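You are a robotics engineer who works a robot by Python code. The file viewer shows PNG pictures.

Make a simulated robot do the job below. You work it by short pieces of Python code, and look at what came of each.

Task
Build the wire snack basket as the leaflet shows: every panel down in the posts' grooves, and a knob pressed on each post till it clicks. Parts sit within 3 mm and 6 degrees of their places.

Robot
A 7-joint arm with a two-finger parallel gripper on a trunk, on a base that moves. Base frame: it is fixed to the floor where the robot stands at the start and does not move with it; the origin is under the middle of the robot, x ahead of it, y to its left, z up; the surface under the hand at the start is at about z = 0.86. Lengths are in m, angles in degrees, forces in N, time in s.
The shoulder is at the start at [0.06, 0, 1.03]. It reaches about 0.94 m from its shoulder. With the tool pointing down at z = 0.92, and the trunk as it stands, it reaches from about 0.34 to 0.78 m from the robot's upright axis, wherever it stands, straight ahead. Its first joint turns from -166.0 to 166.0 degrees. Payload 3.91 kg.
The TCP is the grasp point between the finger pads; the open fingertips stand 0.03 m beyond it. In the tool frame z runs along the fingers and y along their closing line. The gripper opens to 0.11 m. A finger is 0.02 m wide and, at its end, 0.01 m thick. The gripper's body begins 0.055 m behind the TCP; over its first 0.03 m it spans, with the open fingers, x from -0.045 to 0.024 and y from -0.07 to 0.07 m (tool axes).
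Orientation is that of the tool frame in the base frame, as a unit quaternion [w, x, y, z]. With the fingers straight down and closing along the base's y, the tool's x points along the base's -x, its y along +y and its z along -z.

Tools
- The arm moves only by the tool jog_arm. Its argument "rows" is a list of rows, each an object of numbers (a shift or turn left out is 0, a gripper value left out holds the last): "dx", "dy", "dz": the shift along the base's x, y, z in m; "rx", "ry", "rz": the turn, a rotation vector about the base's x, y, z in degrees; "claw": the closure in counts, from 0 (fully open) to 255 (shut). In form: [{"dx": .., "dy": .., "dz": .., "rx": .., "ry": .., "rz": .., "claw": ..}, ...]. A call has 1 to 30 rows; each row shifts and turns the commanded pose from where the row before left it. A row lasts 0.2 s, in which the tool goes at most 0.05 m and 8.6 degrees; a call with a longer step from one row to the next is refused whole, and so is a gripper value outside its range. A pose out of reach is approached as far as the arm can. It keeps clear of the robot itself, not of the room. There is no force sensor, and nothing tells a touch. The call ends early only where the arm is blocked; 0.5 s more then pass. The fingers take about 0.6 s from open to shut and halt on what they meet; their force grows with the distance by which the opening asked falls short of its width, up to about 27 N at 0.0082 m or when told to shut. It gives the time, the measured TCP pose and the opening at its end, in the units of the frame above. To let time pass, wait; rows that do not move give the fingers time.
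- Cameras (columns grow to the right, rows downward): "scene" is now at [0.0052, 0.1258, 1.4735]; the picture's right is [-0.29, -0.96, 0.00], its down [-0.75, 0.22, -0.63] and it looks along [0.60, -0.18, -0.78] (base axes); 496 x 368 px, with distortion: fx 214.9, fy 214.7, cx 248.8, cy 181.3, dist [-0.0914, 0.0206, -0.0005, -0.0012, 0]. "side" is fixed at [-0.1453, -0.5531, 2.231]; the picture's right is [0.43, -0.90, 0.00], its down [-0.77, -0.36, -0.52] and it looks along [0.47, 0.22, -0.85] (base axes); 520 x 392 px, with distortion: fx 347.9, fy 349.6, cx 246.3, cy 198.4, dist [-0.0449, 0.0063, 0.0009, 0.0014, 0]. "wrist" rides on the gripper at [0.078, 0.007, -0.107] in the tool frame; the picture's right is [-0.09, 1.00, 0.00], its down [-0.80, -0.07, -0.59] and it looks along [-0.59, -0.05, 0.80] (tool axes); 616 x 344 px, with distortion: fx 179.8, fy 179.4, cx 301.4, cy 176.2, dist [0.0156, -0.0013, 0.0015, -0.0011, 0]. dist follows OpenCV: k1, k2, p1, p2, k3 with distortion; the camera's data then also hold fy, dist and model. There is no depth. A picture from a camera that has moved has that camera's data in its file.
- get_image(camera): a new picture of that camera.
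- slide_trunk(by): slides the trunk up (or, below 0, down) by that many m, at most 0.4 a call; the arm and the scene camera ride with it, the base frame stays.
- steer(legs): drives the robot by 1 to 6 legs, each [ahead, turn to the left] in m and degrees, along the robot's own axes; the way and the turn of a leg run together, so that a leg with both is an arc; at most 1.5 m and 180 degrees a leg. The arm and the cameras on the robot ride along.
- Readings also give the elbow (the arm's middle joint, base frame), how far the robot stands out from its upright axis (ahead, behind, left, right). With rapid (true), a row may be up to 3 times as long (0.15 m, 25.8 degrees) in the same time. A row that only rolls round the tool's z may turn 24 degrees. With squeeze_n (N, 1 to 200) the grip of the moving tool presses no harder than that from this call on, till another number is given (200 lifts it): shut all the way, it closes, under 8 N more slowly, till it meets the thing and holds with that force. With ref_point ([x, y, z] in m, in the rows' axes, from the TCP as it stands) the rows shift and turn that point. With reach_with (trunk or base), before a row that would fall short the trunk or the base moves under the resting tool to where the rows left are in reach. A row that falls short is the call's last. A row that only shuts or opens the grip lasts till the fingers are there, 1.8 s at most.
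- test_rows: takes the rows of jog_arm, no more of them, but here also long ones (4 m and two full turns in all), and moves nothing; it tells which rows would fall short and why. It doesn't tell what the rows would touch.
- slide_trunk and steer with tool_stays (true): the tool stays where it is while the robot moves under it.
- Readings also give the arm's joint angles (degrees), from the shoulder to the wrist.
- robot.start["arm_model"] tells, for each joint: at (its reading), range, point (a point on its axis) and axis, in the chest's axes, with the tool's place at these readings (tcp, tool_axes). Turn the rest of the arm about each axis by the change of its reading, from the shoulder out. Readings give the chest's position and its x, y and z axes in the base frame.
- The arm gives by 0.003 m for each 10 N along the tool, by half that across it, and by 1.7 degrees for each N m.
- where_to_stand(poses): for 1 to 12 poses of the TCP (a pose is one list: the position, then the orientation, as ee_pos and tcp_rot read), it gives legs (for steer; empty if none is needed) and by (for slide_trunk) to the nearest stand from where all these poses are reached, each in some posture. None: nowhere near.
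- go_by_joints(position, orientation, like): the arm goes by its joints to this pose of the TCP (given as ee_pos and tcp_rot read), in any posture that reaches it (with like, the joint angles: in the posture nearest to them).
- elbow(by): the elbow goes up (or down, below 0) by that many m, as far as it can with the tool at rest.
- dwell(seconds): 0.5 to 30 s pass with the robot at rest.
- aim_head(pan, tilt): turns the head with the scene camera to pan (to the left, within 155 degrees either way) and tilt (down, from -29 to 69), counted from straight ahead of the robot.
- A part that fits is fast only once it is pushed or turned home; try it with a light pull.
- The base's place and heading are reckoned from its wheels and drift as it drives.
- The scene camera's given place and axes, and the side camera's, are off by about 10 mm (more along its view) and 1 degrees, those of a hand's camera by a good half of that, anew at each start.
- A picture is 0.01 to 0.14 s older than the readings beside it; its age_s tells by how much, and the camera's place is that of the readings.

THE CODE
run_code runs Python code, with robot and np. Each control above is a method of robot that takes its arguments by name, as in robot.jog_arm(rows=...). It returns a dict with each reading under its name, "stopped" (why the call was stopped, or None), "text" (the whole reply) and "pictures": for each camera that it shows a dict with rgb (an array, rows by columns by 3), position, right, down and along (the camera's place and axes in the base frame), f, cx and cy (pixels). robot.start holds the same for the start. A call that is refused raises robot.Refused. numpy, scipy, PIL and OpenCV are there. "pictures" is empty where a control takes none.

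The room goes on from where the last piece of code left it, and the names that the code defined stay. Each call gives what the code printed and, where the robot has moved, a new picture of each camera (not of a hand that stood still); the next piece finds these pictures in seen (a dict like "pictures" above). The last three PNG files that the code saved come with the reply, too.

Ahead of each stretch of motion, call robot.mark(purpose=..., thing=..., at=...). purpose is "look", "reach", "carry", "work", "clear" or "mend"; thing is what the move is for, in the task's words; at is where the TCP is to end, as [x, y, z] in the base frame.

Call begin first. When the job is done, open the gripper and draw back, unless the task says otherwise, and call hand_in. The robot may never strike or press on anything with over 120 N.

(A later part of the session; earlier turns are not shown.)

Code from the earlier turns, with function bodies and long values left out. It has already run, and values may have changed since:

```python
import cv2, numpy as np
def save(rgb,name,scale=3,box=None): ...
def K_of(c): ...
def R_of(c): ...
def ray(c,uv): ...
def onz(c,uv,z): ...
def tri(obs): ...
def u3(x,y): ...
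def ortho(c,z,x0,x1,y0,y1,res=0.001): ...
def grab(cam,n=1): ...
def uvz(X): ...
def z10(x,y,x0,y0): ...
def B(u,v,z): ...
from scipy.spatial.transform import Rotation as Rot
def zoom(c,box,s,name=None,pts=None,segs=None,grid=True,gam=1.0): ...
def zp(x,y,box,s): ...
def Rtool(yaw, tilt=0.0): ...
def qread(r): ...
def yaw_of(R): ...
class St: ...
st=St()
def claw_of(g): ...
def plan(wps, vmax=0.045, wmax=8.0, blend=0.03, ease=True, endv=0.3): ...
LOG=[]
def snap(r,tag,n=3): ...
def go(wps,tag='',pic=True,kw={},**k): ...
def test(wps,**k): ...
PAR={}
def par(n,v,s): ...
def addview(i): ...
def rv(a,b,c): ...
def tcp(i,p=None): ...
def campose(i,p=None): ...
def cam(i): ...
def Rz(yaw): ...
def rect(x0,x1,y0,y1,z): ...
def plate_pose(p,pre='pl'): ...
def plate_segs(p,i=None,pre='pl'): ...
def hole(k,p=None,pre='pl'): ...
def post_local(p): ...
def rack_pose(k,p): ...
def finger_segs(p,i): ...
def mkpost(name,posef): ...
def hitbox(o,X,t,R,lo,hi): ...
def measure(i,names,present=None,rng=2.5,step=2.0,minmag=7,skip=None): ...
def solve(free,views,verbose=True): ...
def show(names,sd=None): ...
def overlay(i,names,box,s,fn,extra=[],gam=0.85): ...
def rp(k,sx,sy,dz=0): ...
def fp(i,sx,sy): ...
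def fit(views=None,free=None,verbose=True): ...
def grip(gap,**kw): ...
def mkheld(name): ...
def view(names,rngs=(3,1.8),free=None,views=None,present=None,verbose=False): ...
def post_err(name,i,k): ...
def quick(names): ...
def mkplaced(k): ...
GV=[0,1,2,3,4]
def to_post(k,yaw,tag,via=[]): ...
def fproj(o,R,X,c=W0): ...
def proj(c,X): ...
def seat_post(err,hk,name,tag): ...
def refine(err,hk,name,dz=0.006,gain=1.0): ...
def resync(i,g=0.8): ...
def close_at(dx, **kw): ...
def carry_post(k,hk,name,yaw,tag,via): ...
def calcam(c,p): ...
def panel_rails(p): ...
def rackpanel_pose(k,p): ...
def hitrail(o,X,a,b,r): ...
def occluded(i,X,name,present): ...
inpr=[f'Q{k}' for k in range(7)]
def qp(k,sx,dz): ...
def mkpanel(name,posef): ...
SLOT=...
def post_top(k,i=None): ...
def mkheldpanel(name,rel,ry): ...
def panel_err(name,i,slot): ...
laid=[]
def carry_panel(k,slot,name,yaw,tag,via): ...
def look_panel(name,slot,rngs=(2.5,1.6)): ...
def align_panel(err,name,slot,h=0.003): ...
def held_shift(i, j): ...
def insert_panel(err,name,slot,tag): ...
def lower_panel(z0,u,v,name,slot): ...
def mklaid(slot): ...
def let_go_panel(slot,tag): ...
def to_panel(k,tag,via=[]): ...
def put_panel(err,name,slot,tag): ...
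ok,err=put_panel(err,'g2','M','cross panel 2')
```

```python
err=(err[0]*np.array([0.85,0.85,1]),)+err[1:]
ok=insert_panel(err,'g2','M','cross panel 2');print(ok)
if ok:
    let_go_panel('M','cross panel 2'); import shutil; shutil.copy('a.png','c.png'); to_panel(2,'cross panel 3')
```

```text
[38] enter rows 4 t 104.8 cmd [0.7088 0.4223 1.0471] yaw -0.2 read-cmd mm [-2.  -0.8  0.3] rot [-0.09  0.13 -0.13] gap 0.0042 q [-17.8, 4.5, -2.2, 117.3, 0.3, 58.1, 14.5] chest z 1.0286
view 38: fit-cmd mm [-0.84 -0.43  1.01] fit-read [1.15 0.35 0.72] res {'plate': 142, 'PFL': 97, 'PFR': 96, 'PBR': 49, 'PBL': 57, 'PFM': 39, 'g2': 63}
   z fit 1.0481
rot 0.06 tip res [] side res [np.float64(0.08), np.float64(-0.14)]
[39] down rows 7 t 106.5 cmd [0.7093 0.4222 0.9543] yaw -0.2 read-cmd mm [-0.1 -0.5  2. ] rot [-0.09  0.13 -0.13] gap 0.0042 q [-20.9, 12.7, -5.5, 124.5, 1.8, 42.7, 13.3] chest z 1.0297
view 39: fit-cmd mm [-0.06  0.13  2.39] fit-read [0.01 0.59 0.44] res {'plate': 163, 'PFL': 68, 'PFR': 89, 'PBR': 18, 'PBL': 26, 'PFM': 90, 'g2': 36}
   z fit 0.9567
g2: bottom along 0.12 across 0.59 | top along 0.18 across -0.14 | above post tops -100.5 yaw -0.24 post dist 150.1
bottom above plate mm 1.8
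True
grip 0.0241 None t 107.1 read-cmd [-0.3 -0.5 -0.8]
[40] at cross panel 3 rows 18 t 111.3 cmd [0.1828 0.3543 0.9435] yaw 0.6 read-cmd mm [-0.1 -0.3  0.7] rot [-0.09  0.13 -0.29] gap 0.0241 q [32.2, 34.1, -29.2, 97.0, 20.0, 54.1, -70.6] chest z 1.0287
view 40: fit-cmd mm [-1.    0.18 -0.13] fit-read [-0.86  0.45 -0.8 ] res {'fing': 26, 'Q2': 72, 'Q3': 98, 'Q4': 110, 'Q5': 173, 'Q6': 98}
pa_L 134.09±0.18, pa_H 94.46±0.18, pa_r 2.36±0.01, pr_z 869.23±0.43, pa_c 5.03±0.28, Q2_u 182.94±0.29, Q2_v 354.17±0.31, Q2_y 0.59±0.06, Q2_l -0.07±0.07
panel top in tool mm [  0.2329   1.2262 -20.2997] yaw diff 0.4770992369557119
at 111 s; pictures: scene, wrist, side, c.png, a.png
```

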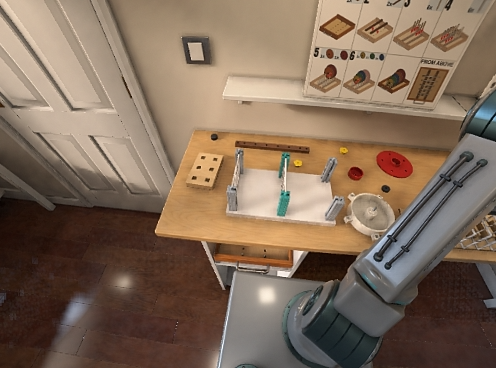

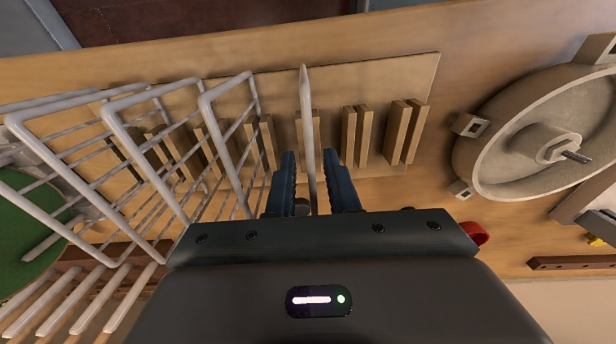

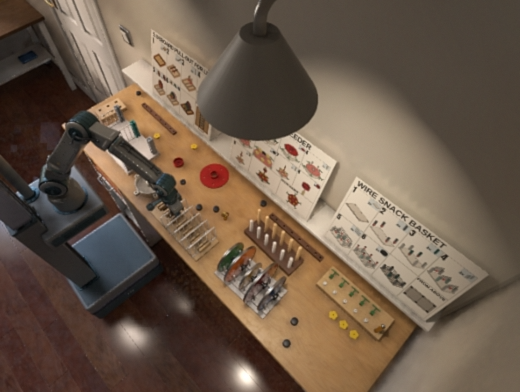

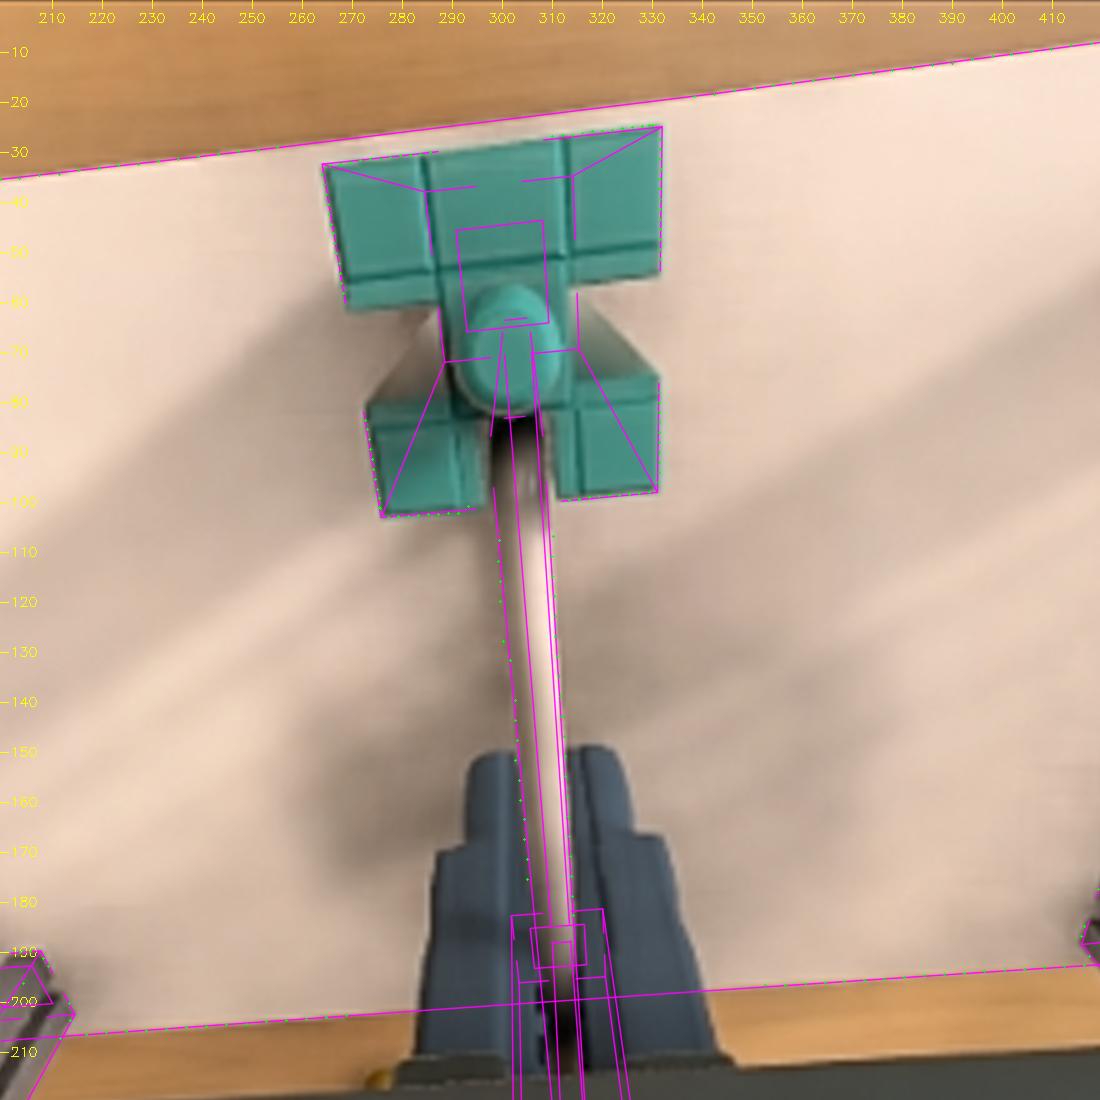

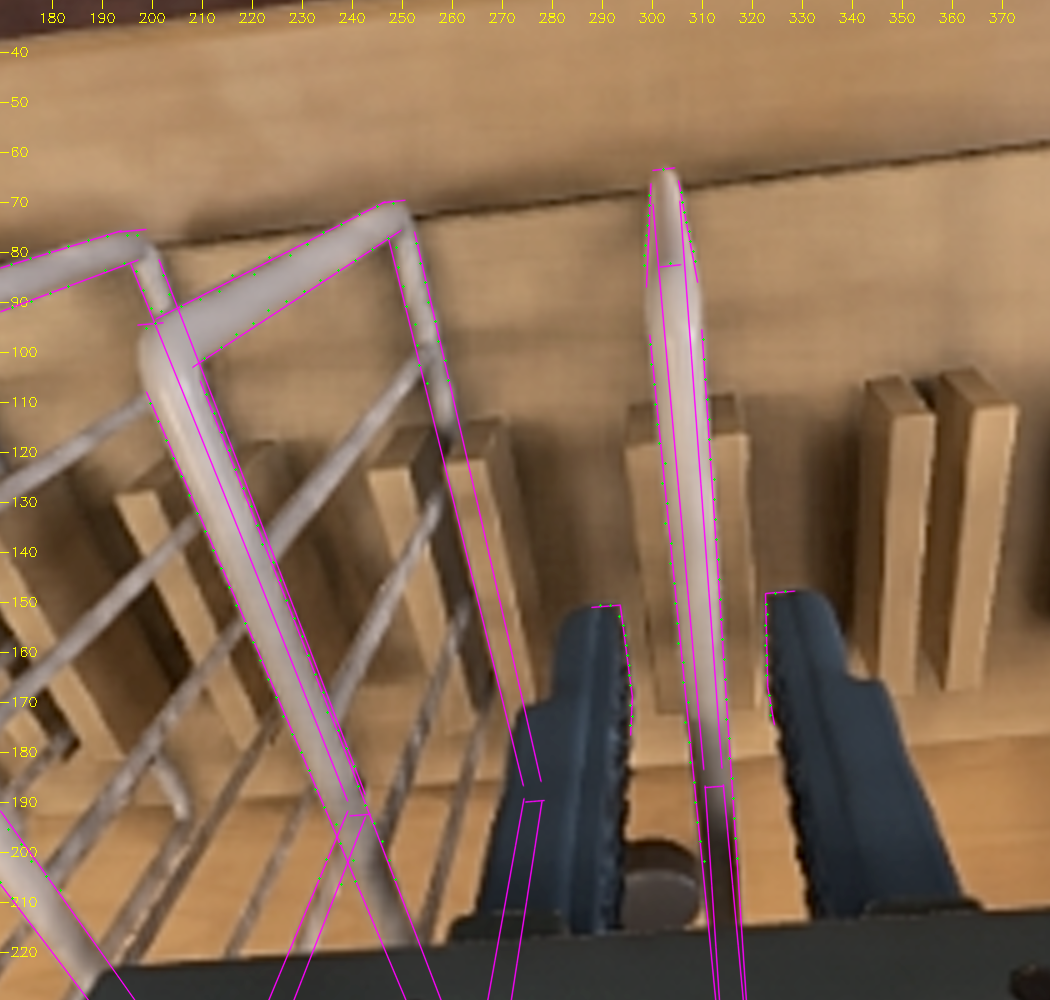

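```python
def align_panel(err,name,slot,h=0.003):
    i=len(LOG)-1; te=uvz(tcp(i)[0])[0]-LOG[i]['cmd'][:3]
    d,yw,hz,lean=err; d=d-0.5*te; resync(i,0.5)
    go([(st.p[0]-d[0],st.p[1]-d[1],st.p[2]-0.005,st.yaw-0.5*yw),(None,None,st.p[2]-hz+h)],'align',vmax=0.008,blend=0.002)
    return look_panel(name,slot)
def put_panel(err,name,slot,tag):
    err=align_panel(err,name,slot)
    if np.abs(err[0][:2]).max()>0.0016 or abs(err[1])>0.7: print('not aligned'); return False,err
    err=(err[0]*np.array([0.85,0.85,1]),)+err[1:]
    return insert_panel(err,name,slot,tag),err
err=carry_panel(2,'R','g3',0,'cross panel 3',[(0.38,0.385,1.115)])
if err and np.abs(err[0][:2]).max()<0.004:
    ok,err=put_panel(err,'g3','R','cross panel 3');print(ok)
```

```text
grip 0.0044 None
[41] over R rows 13 t 115.3 cmd [0.5589 0.4213 1.0773] yaw -0.1 read-cmd mm [-0.1 -1.  -1.5] rot [-0.04 -0.23 -0.32] gap 0.0044 q [-6.7, 1.4, -13.4, 115.9, 0.2, 62.5, -7.8] chest z 1.0287
view 41: fit-cmd mm [ 1.03 -0.65 -0.66] fit-read [1.12 0.31 0.87] res {'plate': 128, 'g3': 56, 'PFL': 53, 'PFR': 34, 'PBR': 5, 'PBL': 68, 'PBM': 44, 'PFM': 80}
g3_x 0.33±0.35, g3_y 0.08±0.10, g3_z -20.55±0.48, g3_rx 0.44±0.15, g3_ry 0.32±0.21, g3_rz -0.08±0.10
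g3: bottom along -1.27 across 0.23 | top along -1.04 across 1.24 | above post tops 17.7 yaw -0.25 post dist 149.4
[42] align rows 4 t 116.3 cmd [0.5597 0.422  1.0623] yaw 0.0 read-cmd mm [-0.1  0.2  0.2] rot [-0.04 -0.23 -0.45] gap 0.0044 q [-6.5, 2.4, -13.5, 117.2, 0.5, 60.3, -8.2] chest z 1.0287
view 42: fit-cmd mm [-0.25  0.18  0.65] fit-read [-0.14  0.03  0.42] res {'plate': 128, 'g3': 62, 'PFL': 40, 'PFR': 35, 'PBR': 1, 'PBL': 77, 'PBM': 48, 'PFM': 87}
g3_x 0.28±0.31, g3_y 0.12±0.08, g3_z -20.81±0.47, g3_rx 0.41±0.11, g3_ry 0.33±0.20, g3_rz -0.10±0.09
g3: bottom along 0.20 across -0.17 | top along 0.48 across 0.77 | above post tops 4.3 yaw -0.20 post dist 149.4
[43] enter rows 4 t 117.5 cmd [0.5596 0.4219 1.0484] yaw 0.1 read-cmd mm [-0.5 -0.8 -0.8] rot [-0.11  0.02  0.01] gap 0.0044 q [-6.4, 3.4, -13.5, 118.8, 0.7, 57.7, -8.9] chest z 1.0287
view 43: fit-cmd mm [-0.17 -0.12 -0.57] fit-read [0.31 0.71 0.22] res {'plate': 134, 'PFL': 42, 'PFR': 41, 'PBL': 89, 'PBM': 57, 'PFM': 98, 'g3': 58}
   z fit 1.0478
rot 0.03 tip res [] side res [np.float64(0.05), np.float64(-0.3)]
[44] down rows 7 t 119.1 cmd [0.5589 0.4217 0.9557] yaw 0.1 read-cmd mm [-1.6  0.   2. ] rot [-0.15 -0.2  -0.1 ] gap 0.0044 q [-5.1, 11.6, -12.9, 126.1, 3.5, 42.5, -11.6] chest z 1.0289
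view 44: fit-cmd mm [-0.35  0.08  2.47] fit-read [1.28 0.06 0.44] res {'plate': 101, 'PFR': 90, 'PBL': 52, 'PBM': 24, 'PFM': 74, 'g3': 39}
   z fit 0.9581
g3: bottom along -0.38 across -1.18 | top along 0.18 across -0.08 | above post tops -100.4 yaw 0.34 post dist 149.4
bottom above plate mm 1.8
True
at 119 s; pictures: scene, wrist, side, b.png, a.png
```

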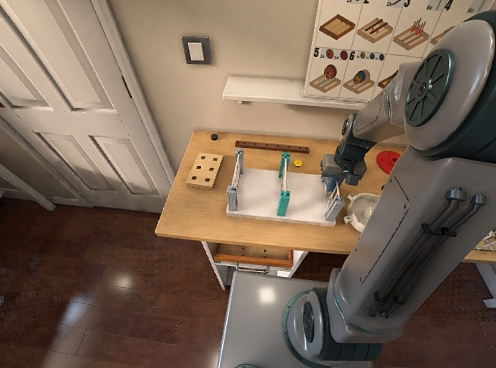

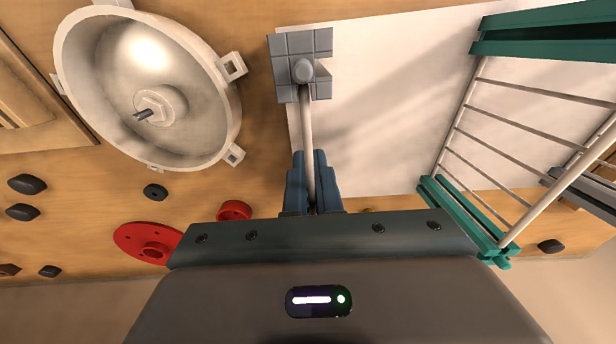

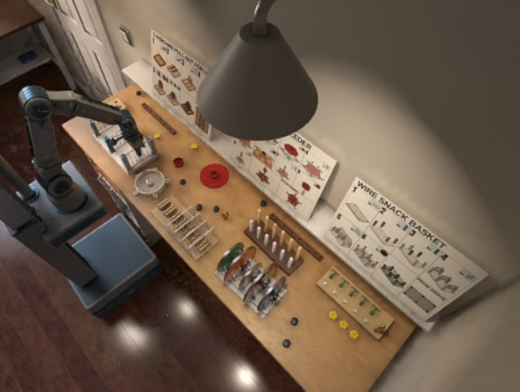

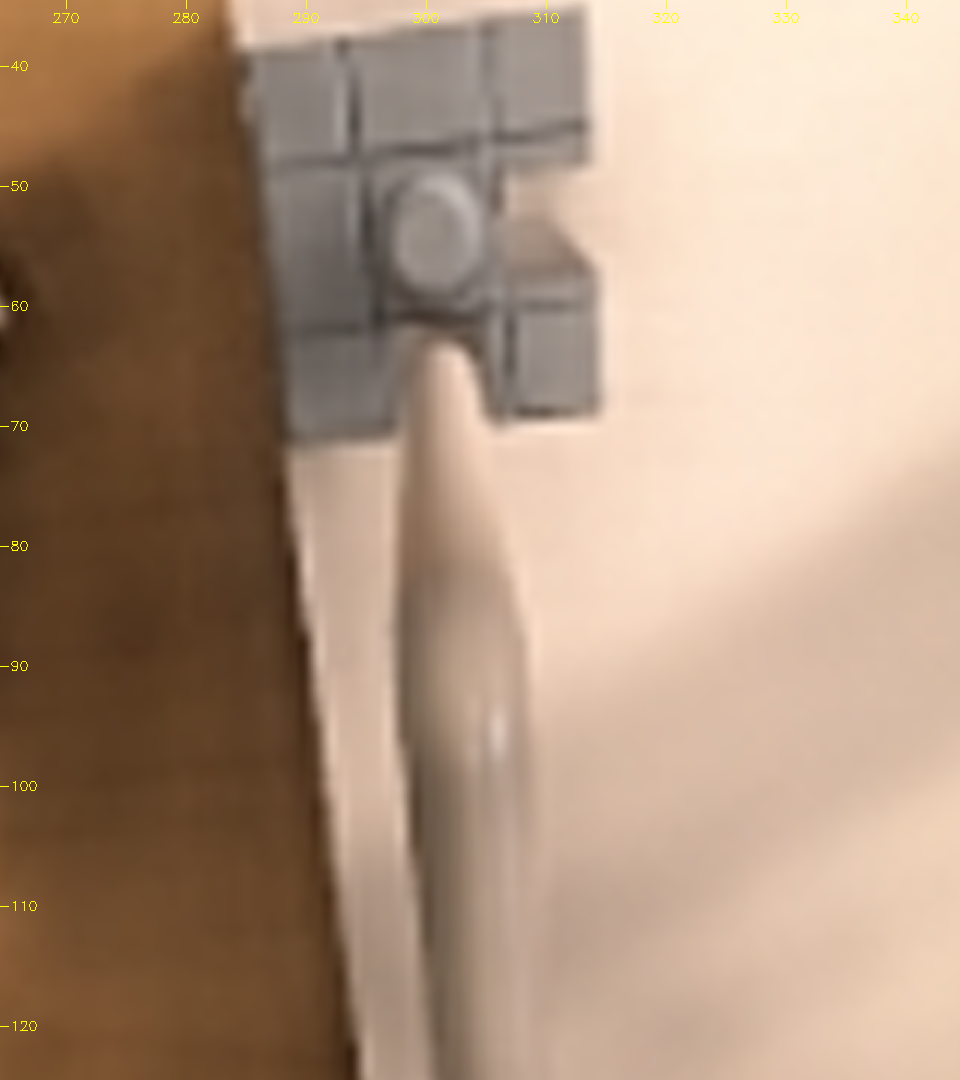

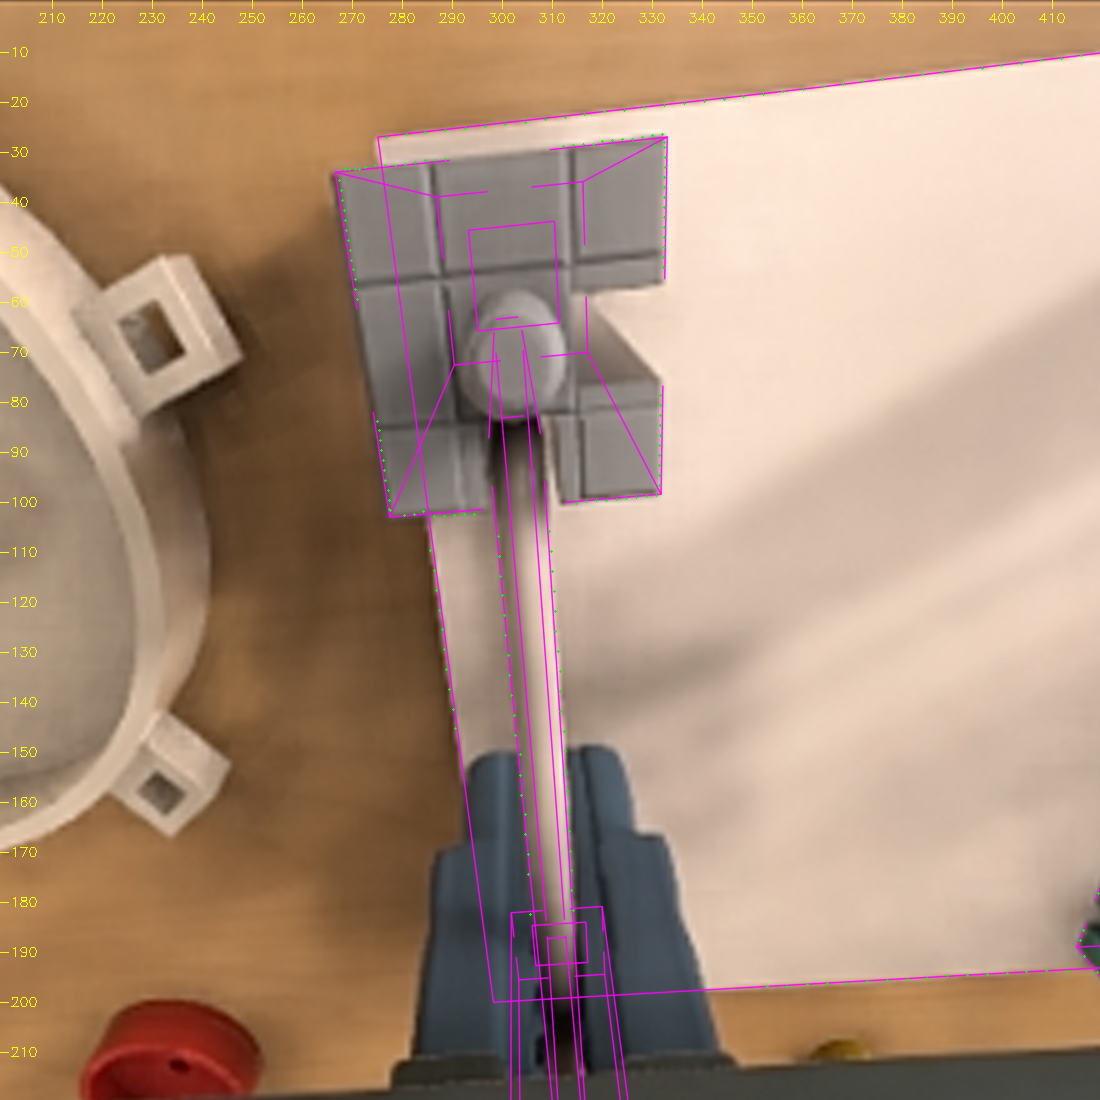

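```python
let_go_panel('R','cross panel 3')
to_panel(3,'side panel 1')
t,R=tcp(len(LOG)-1);rel=(rackpanel_pose(3,PAR)[0]-t)@R
if np.abs(rel[:2]).max()<0.004:
    err=carry_panel(3,'BL','g4',90,'side panel 1',[(0.36,0.40,1.115,25)])
```

```text
grip 0.0243 None t 119.8 read-cmd [-0.5 -0.2 -1.1]
[45] at side panel 1 rows 16 t 123.5 cmd [0.1357 0.3549 0.9434] yaw 0.7 read-cmd mm [-1.4 -1.1 -0.4] rot [ 0.    0.   -0.04] gap 0.0243 q [37.9, 38.9, -27.0, 88.2, 19.7, 57.5, -72.4] chest z 1.0301
view 45: fit-cmd mm [-0.45 -0.74 -0.53] fit-read [ 0.93  0.4  -0.15] res {'fing': 26, 'Q3': 72, 'Q4': 95, 'Q5': 117, 'Q6': 171}
pa_L 134.28±0.17, pa_H 94.61±0.17, pa_r 2.38±0.01, pr_z 868.71±0.41, pa_c 4.99±0.28, Q3_u 135.07±0.29, Q3_v 354.90±0.29, Q3_y 0.50±0.06, Q3_l -0.18±0.07
panel top in tool mm [ -0.7841   0.0389 -20.4589] yaw diff -0.11089125523532517
grip 0.0043 None
[46] over BL rows 19 t 128.6 cmd [0.7841 0.4966 1.0771] yaw 89.9 read-cmd mm [ 2.1  0.7 -0.2] rot [ 0.22 -0.12 -0.21] gap 0.0043 q [-17.0, 16.7, 6.8, 96.1, -2.2, 67.6, -66.6] chest z 1.0301
view 46: fit-cmd mm [2.05 1.05 0.38] fit-read [-0.06  0.37  0.58] res {'plate': 70, 'g4': 61, 'PFL': 45, 'PBL': 3, 'PBM': 32, 'PFM': 75}
g4_x -0.48±0.37, g4_y 0.08±0.10, g4_z -20.63±0.48, g4_rx 0.31±0.13, g4_ry 0.08±0.24, g4_rz -0.04±0.10
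g4: bottom along 2.20 across -1.23 | top along 2.62 across -1.08 | above post tops 18.6 yaw -0.35 post dist 149.9
at 129 s; pictures: scene, wrist, side, a.png, b.png
```

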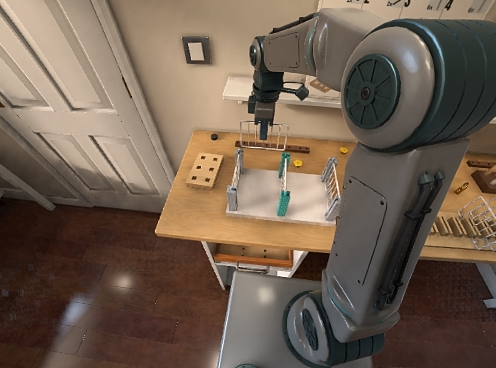

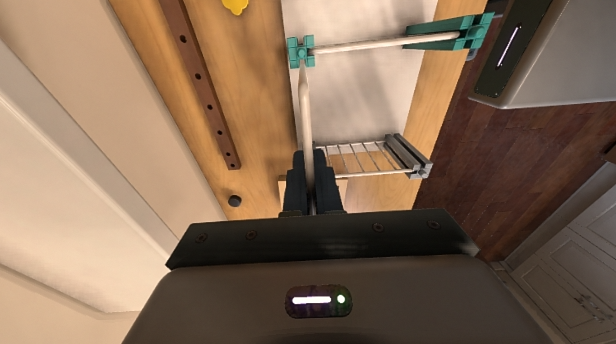

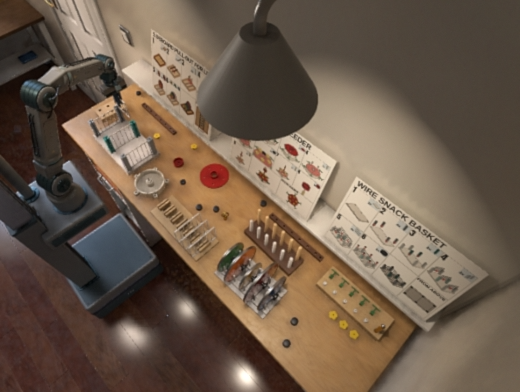

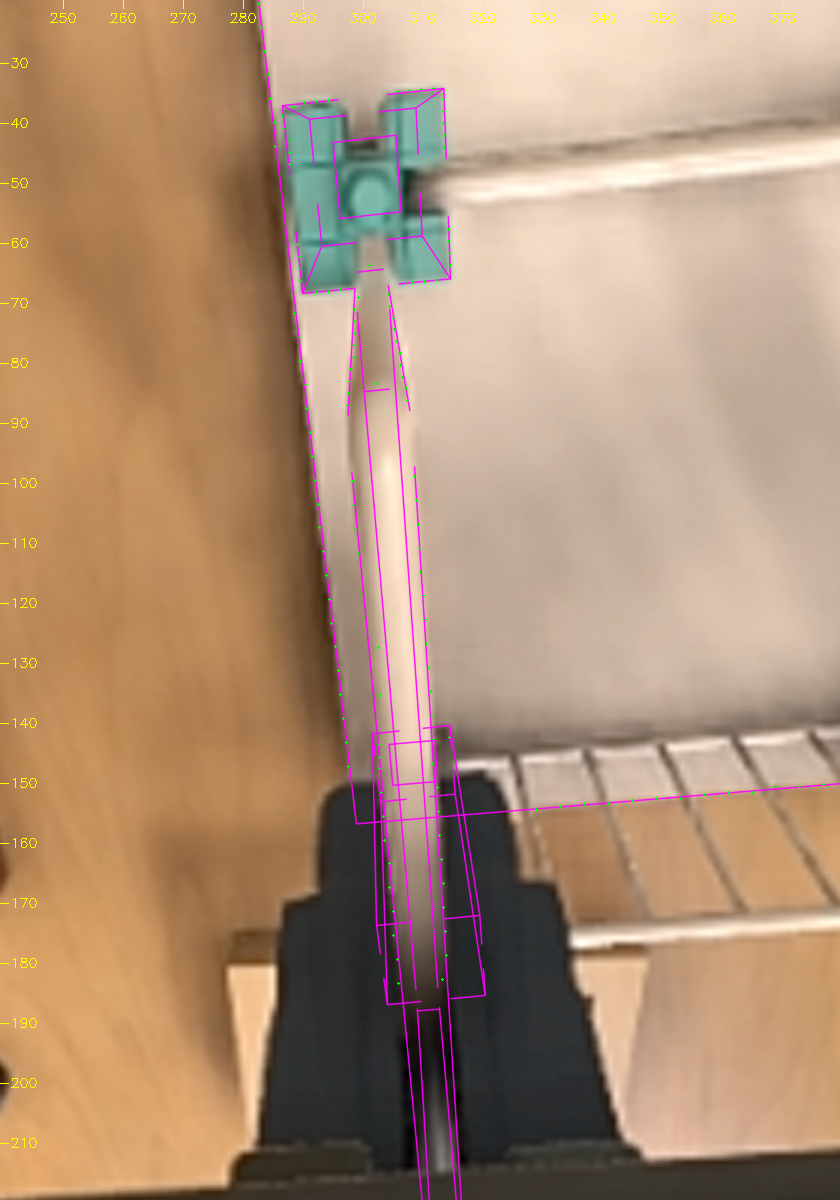

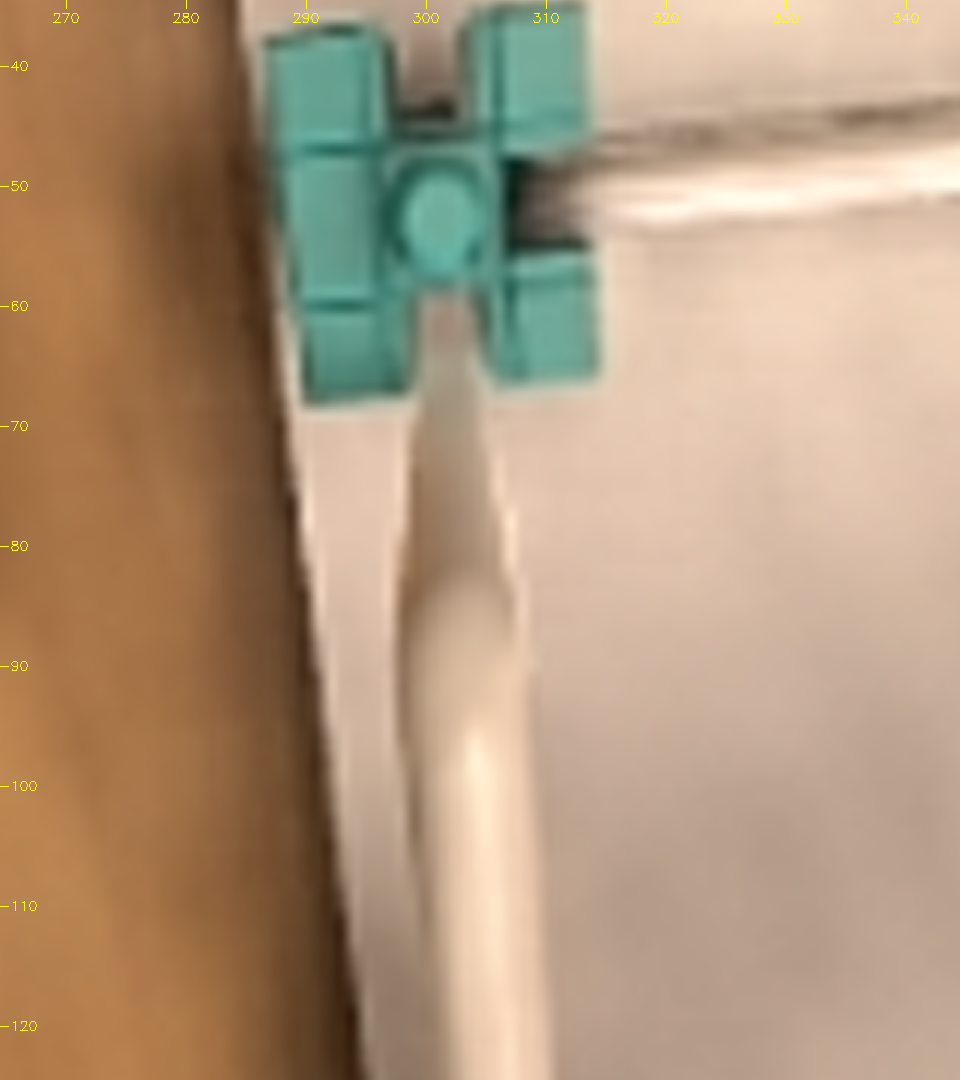

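```python
ok,err=put_panel(err,'g4','BL','side panel 1');print(ok)
zoom(grab('scene',3),(215,115,315,225),10,'c.png',gam=0.8)
```

```text
[47] align rows 4 t 129.6 cmd [0.784  0.4964 1.0617] yaw 90.0 read-cmd mm [-0.2  0.2 -0.9] rot [ 0.22 -0.12 -0.39] gap 0.0043 q [-16.9, 17.2, 6.8, 98.1, -2.3, 65.0, -66.7] chest z 1.0301
view 47: fit-cmd mm [ 0.05  0.18 -0.27] fit-read [ 0.29 -0.04  0.59] res {'plate': 68, 'g4': 61, 'PFL': 46, 'PBM': 37, 'PFM': 87}
g4_x -0.46±0.30, g4_y 0.08±0.08, g4_z -20.74±0.46, g4_rx 0.33±0.10, g4_ry 0.11±0.22, g4_rz -0.06±0.09
g4: bottom along 0.11 across -0.25 | top along 0.46 across 0.02 | above post tops 2.7 yaw -0.39 post dist 149.9
[48] enter rows 4 t 130.6 cmd [0.7839 0.4963 1.0488] yaw 90.3 read-cmd mm [-0.5 -0.5  0.9] rot [ 0.19 -0.28 -0.14] gap 0.0043 q [-16.8, 17.8, 6.8, 99.3, -2.4, 63.2, -67.1] chest z 1.0301
view 48: fit-cmd mm [0.04 0.46 0.61] fit-read [ 0.54  1.   -0.33] res {'plate': 66, 'PFL': 56, 'PBM': 38, 'PFM': 95, 'g4': 63}
   z fit 1.0494
rot 0.03 tip res [] side res [np.float64(-0.13), np.float64(-0.04)]
[49] down rows 7 t 132.3 cmd [0.7836 0.4965 0.956 ] yaw 90.3 read-cmd mm [0.3 1.  1. ] rot [ 0.16 -0.03 -0.21] gap 0.0043 q [-18.8, 24.2, 4.2, 106.4, -2.1, 49.6, -67.5] chest z 1.03
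view 49: fit-cmd mm [0.42 0.57 0.49] fit-read [ 0.08 -0.39 -0.49] res {'plate': 65, 'PFL': 21, 'PBM': 92, 'PFM': 74, 'g4': 39}
   z fit 0.9565
g4: bottom along 0.27 across -0.72 | top along 0.45 across -0.51 | above post tops -102.2 yaw 0.25 post dist 149.9
bottom above plate mm 0.1
True
at 132 s; pictures: scene, wrist, side, b.png, a.png, c.png
```

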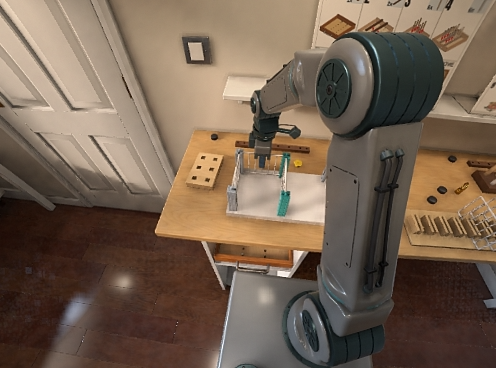

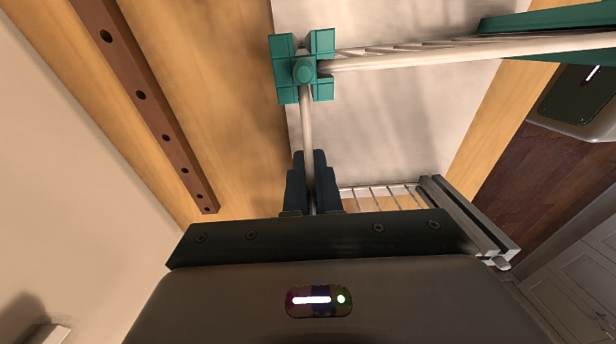

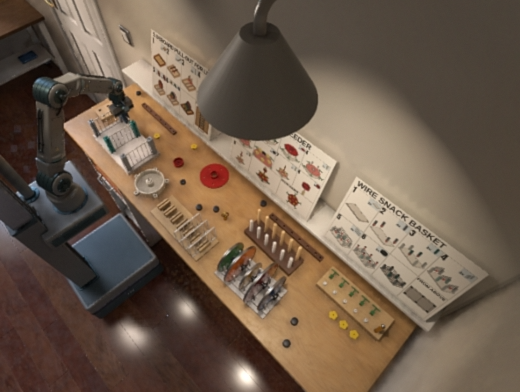

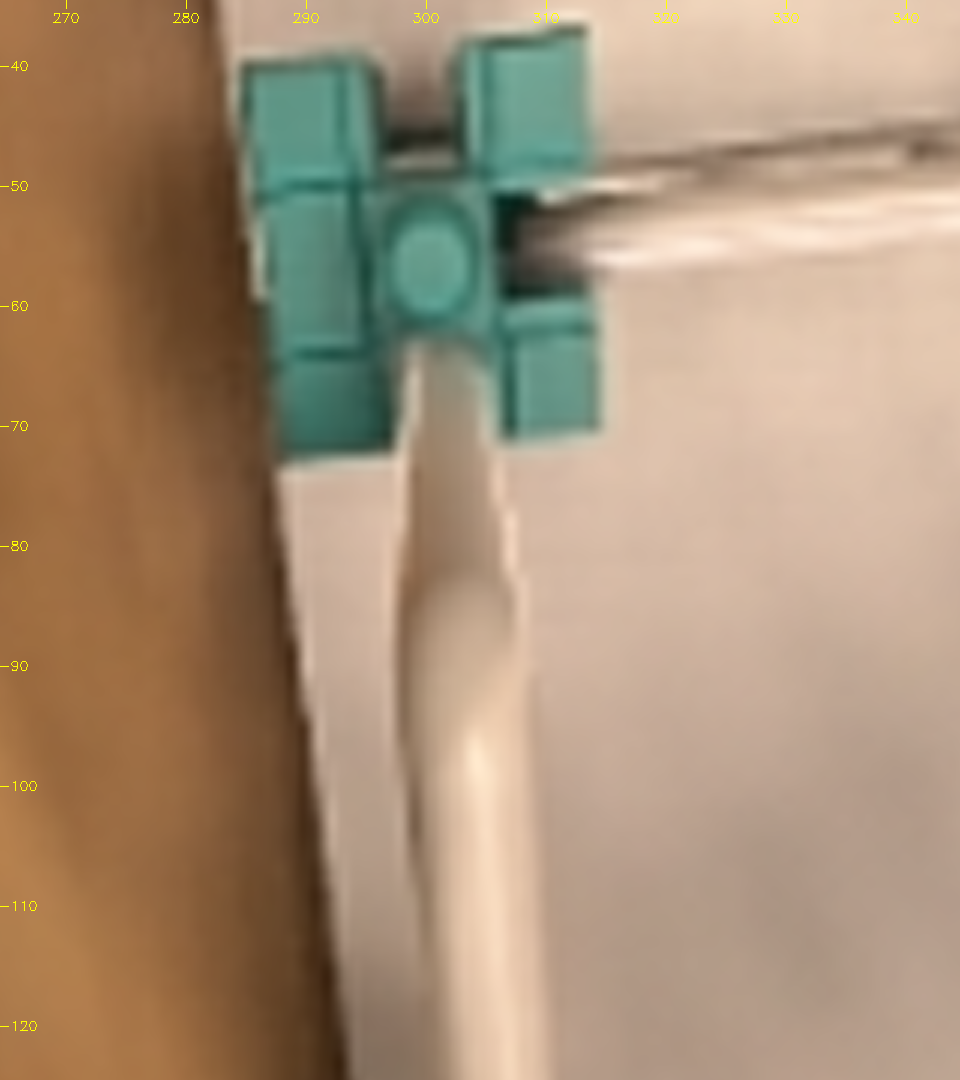

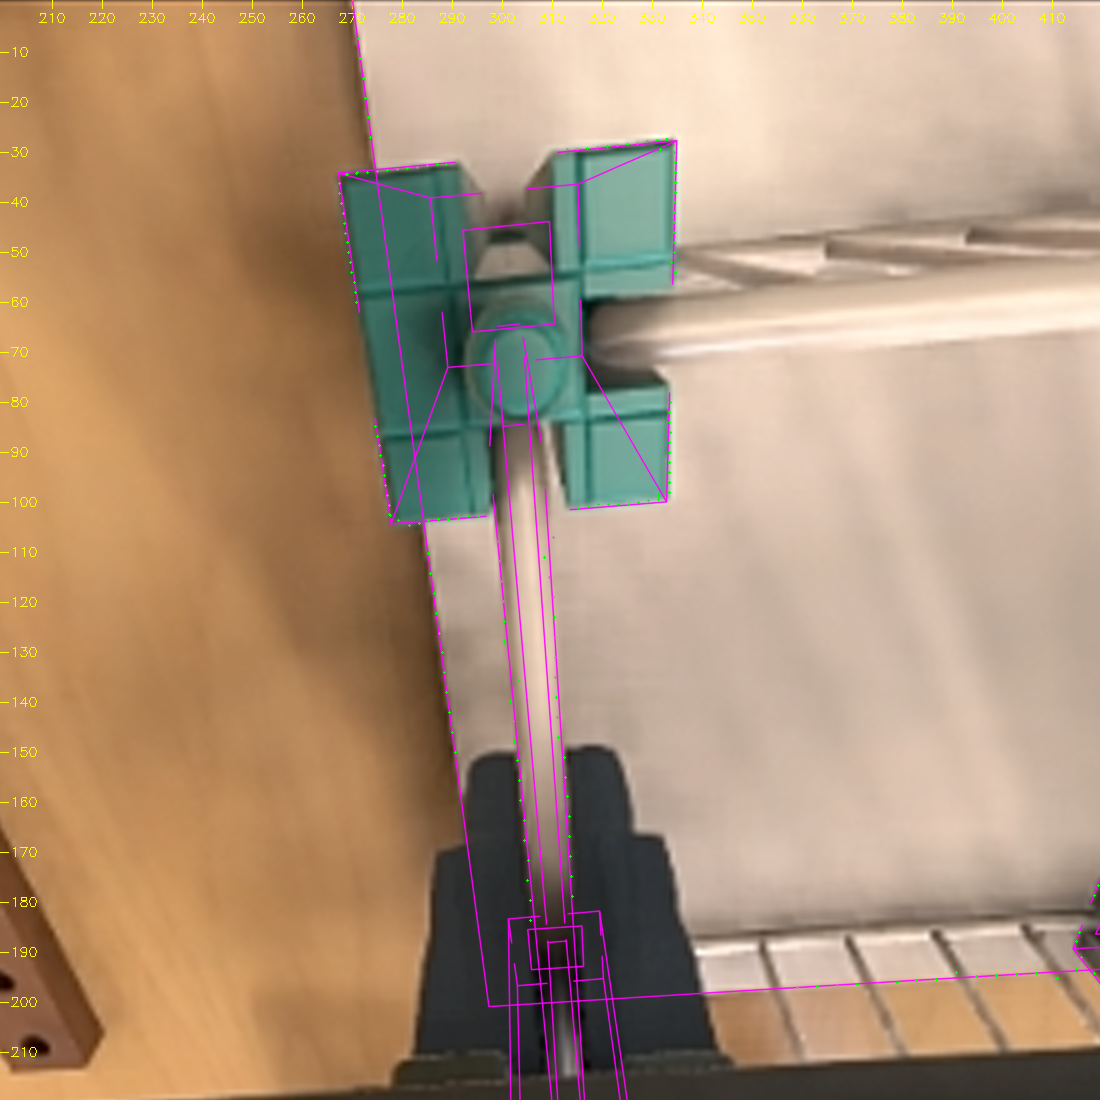

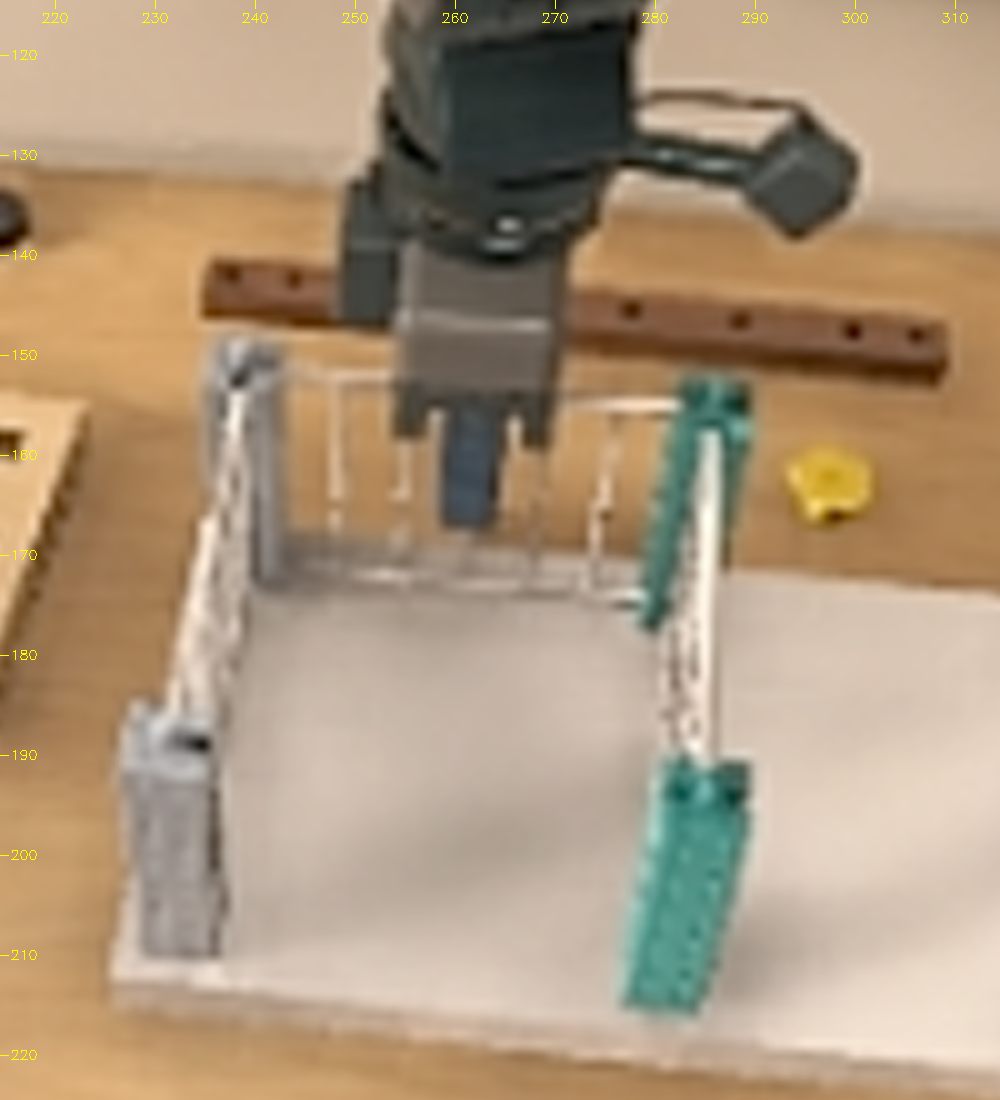

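```python
def next_panel(prev,ptag,k,slot,name,tag,via):
    let_go_panel(prev,ptag)
    to_panel(k,tag)
    t,R=tcp(len(LOG)-1);rel=(rackpanel_pose(k,PAR)[0]-t)@R
    if np.abs(rel[:2]).max()<0.004 and abs(rel[2]+0.02)<0.004:
        return carry_panel(k,slot,name,90,tag,via)
err=next_panel('BL','side panel 1',4,'FL','g5','side panel 2',[(0.36,0.37,1.115,30)])
test([(None,None,0.955)])
```

```text
grip 0.0241 None t 132.9 read-cmd [-1.3  0.7  0.6]
[50] at side panel 2 rows 22 t 137.9 cmd [0.088  0.3555 0.9432] yaw 0.7 read-cmd mm [-1.8 -0.5 -0.6] rot [ 0.04  0.23 -0.04] gap 0.0241 q [41.5, 45.5, -28.5, 76.5, 22.3, 63.7, -74.6] chest z 1.0312
view 50: fit-cmd mm [-2.15  0.32 -0.42] fit-read [-0.35  0.82  0.14] res {'fing': 26, 'Q4': 72, 'Q5': 93, 'Q6': 115}
pa_L 134.21±0.16, pa_H 94.54±0.15, pa_r 2.38±0.01, pr_z 868.62±0.39, pa_c 4.93±0.27, Q4_u 87.94±0.29, Q4_v 355.30±0.28, Q4_y 0.45±0.06, Q4_l -0.14±0.08
panel top in tool mm [  0.4991   2.394  -20.4082] yaw diff -0.041200299094222126
grip 0.0039 None
[51] over FL rows 20 t 142.9 cmd [0.7845 0.3467 1.0769] yaw 89.8 read-cmd mm [ 0.6 -1.9  0.3] rot [-0.12 -0.22 -0.29] gap 0.0039 q [-16.6, -3.3, 14.6, 121.0, 0.7, 62.2, -60.2] chest z 1.0312
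view 51: fit-cmd mm [ 1.5  -1.63  0.67] fit-read [0.86 0.31 0.41] res {'plate': 81, 'g5': 60, 'PFL': 6, 'PBL': 58, 'PBM': 63, 'PFM': 32}
g5_x 0.06±0.33, g5_y 0.04±0.11, g5_z -20.67±0.48, g5_rx 0.54±0.14, g5_ry -0.04±0.20, g5_rz 0.09±0.11
g5: bottom along 1.24 across 0.74 | top along 1.57 across 1.70 | above post tops 19.0 yaw -0.22 post dist 149.7
4 every row is in reach
at 143 s; pictures: scene, wrist, side, a.png, b.png
```

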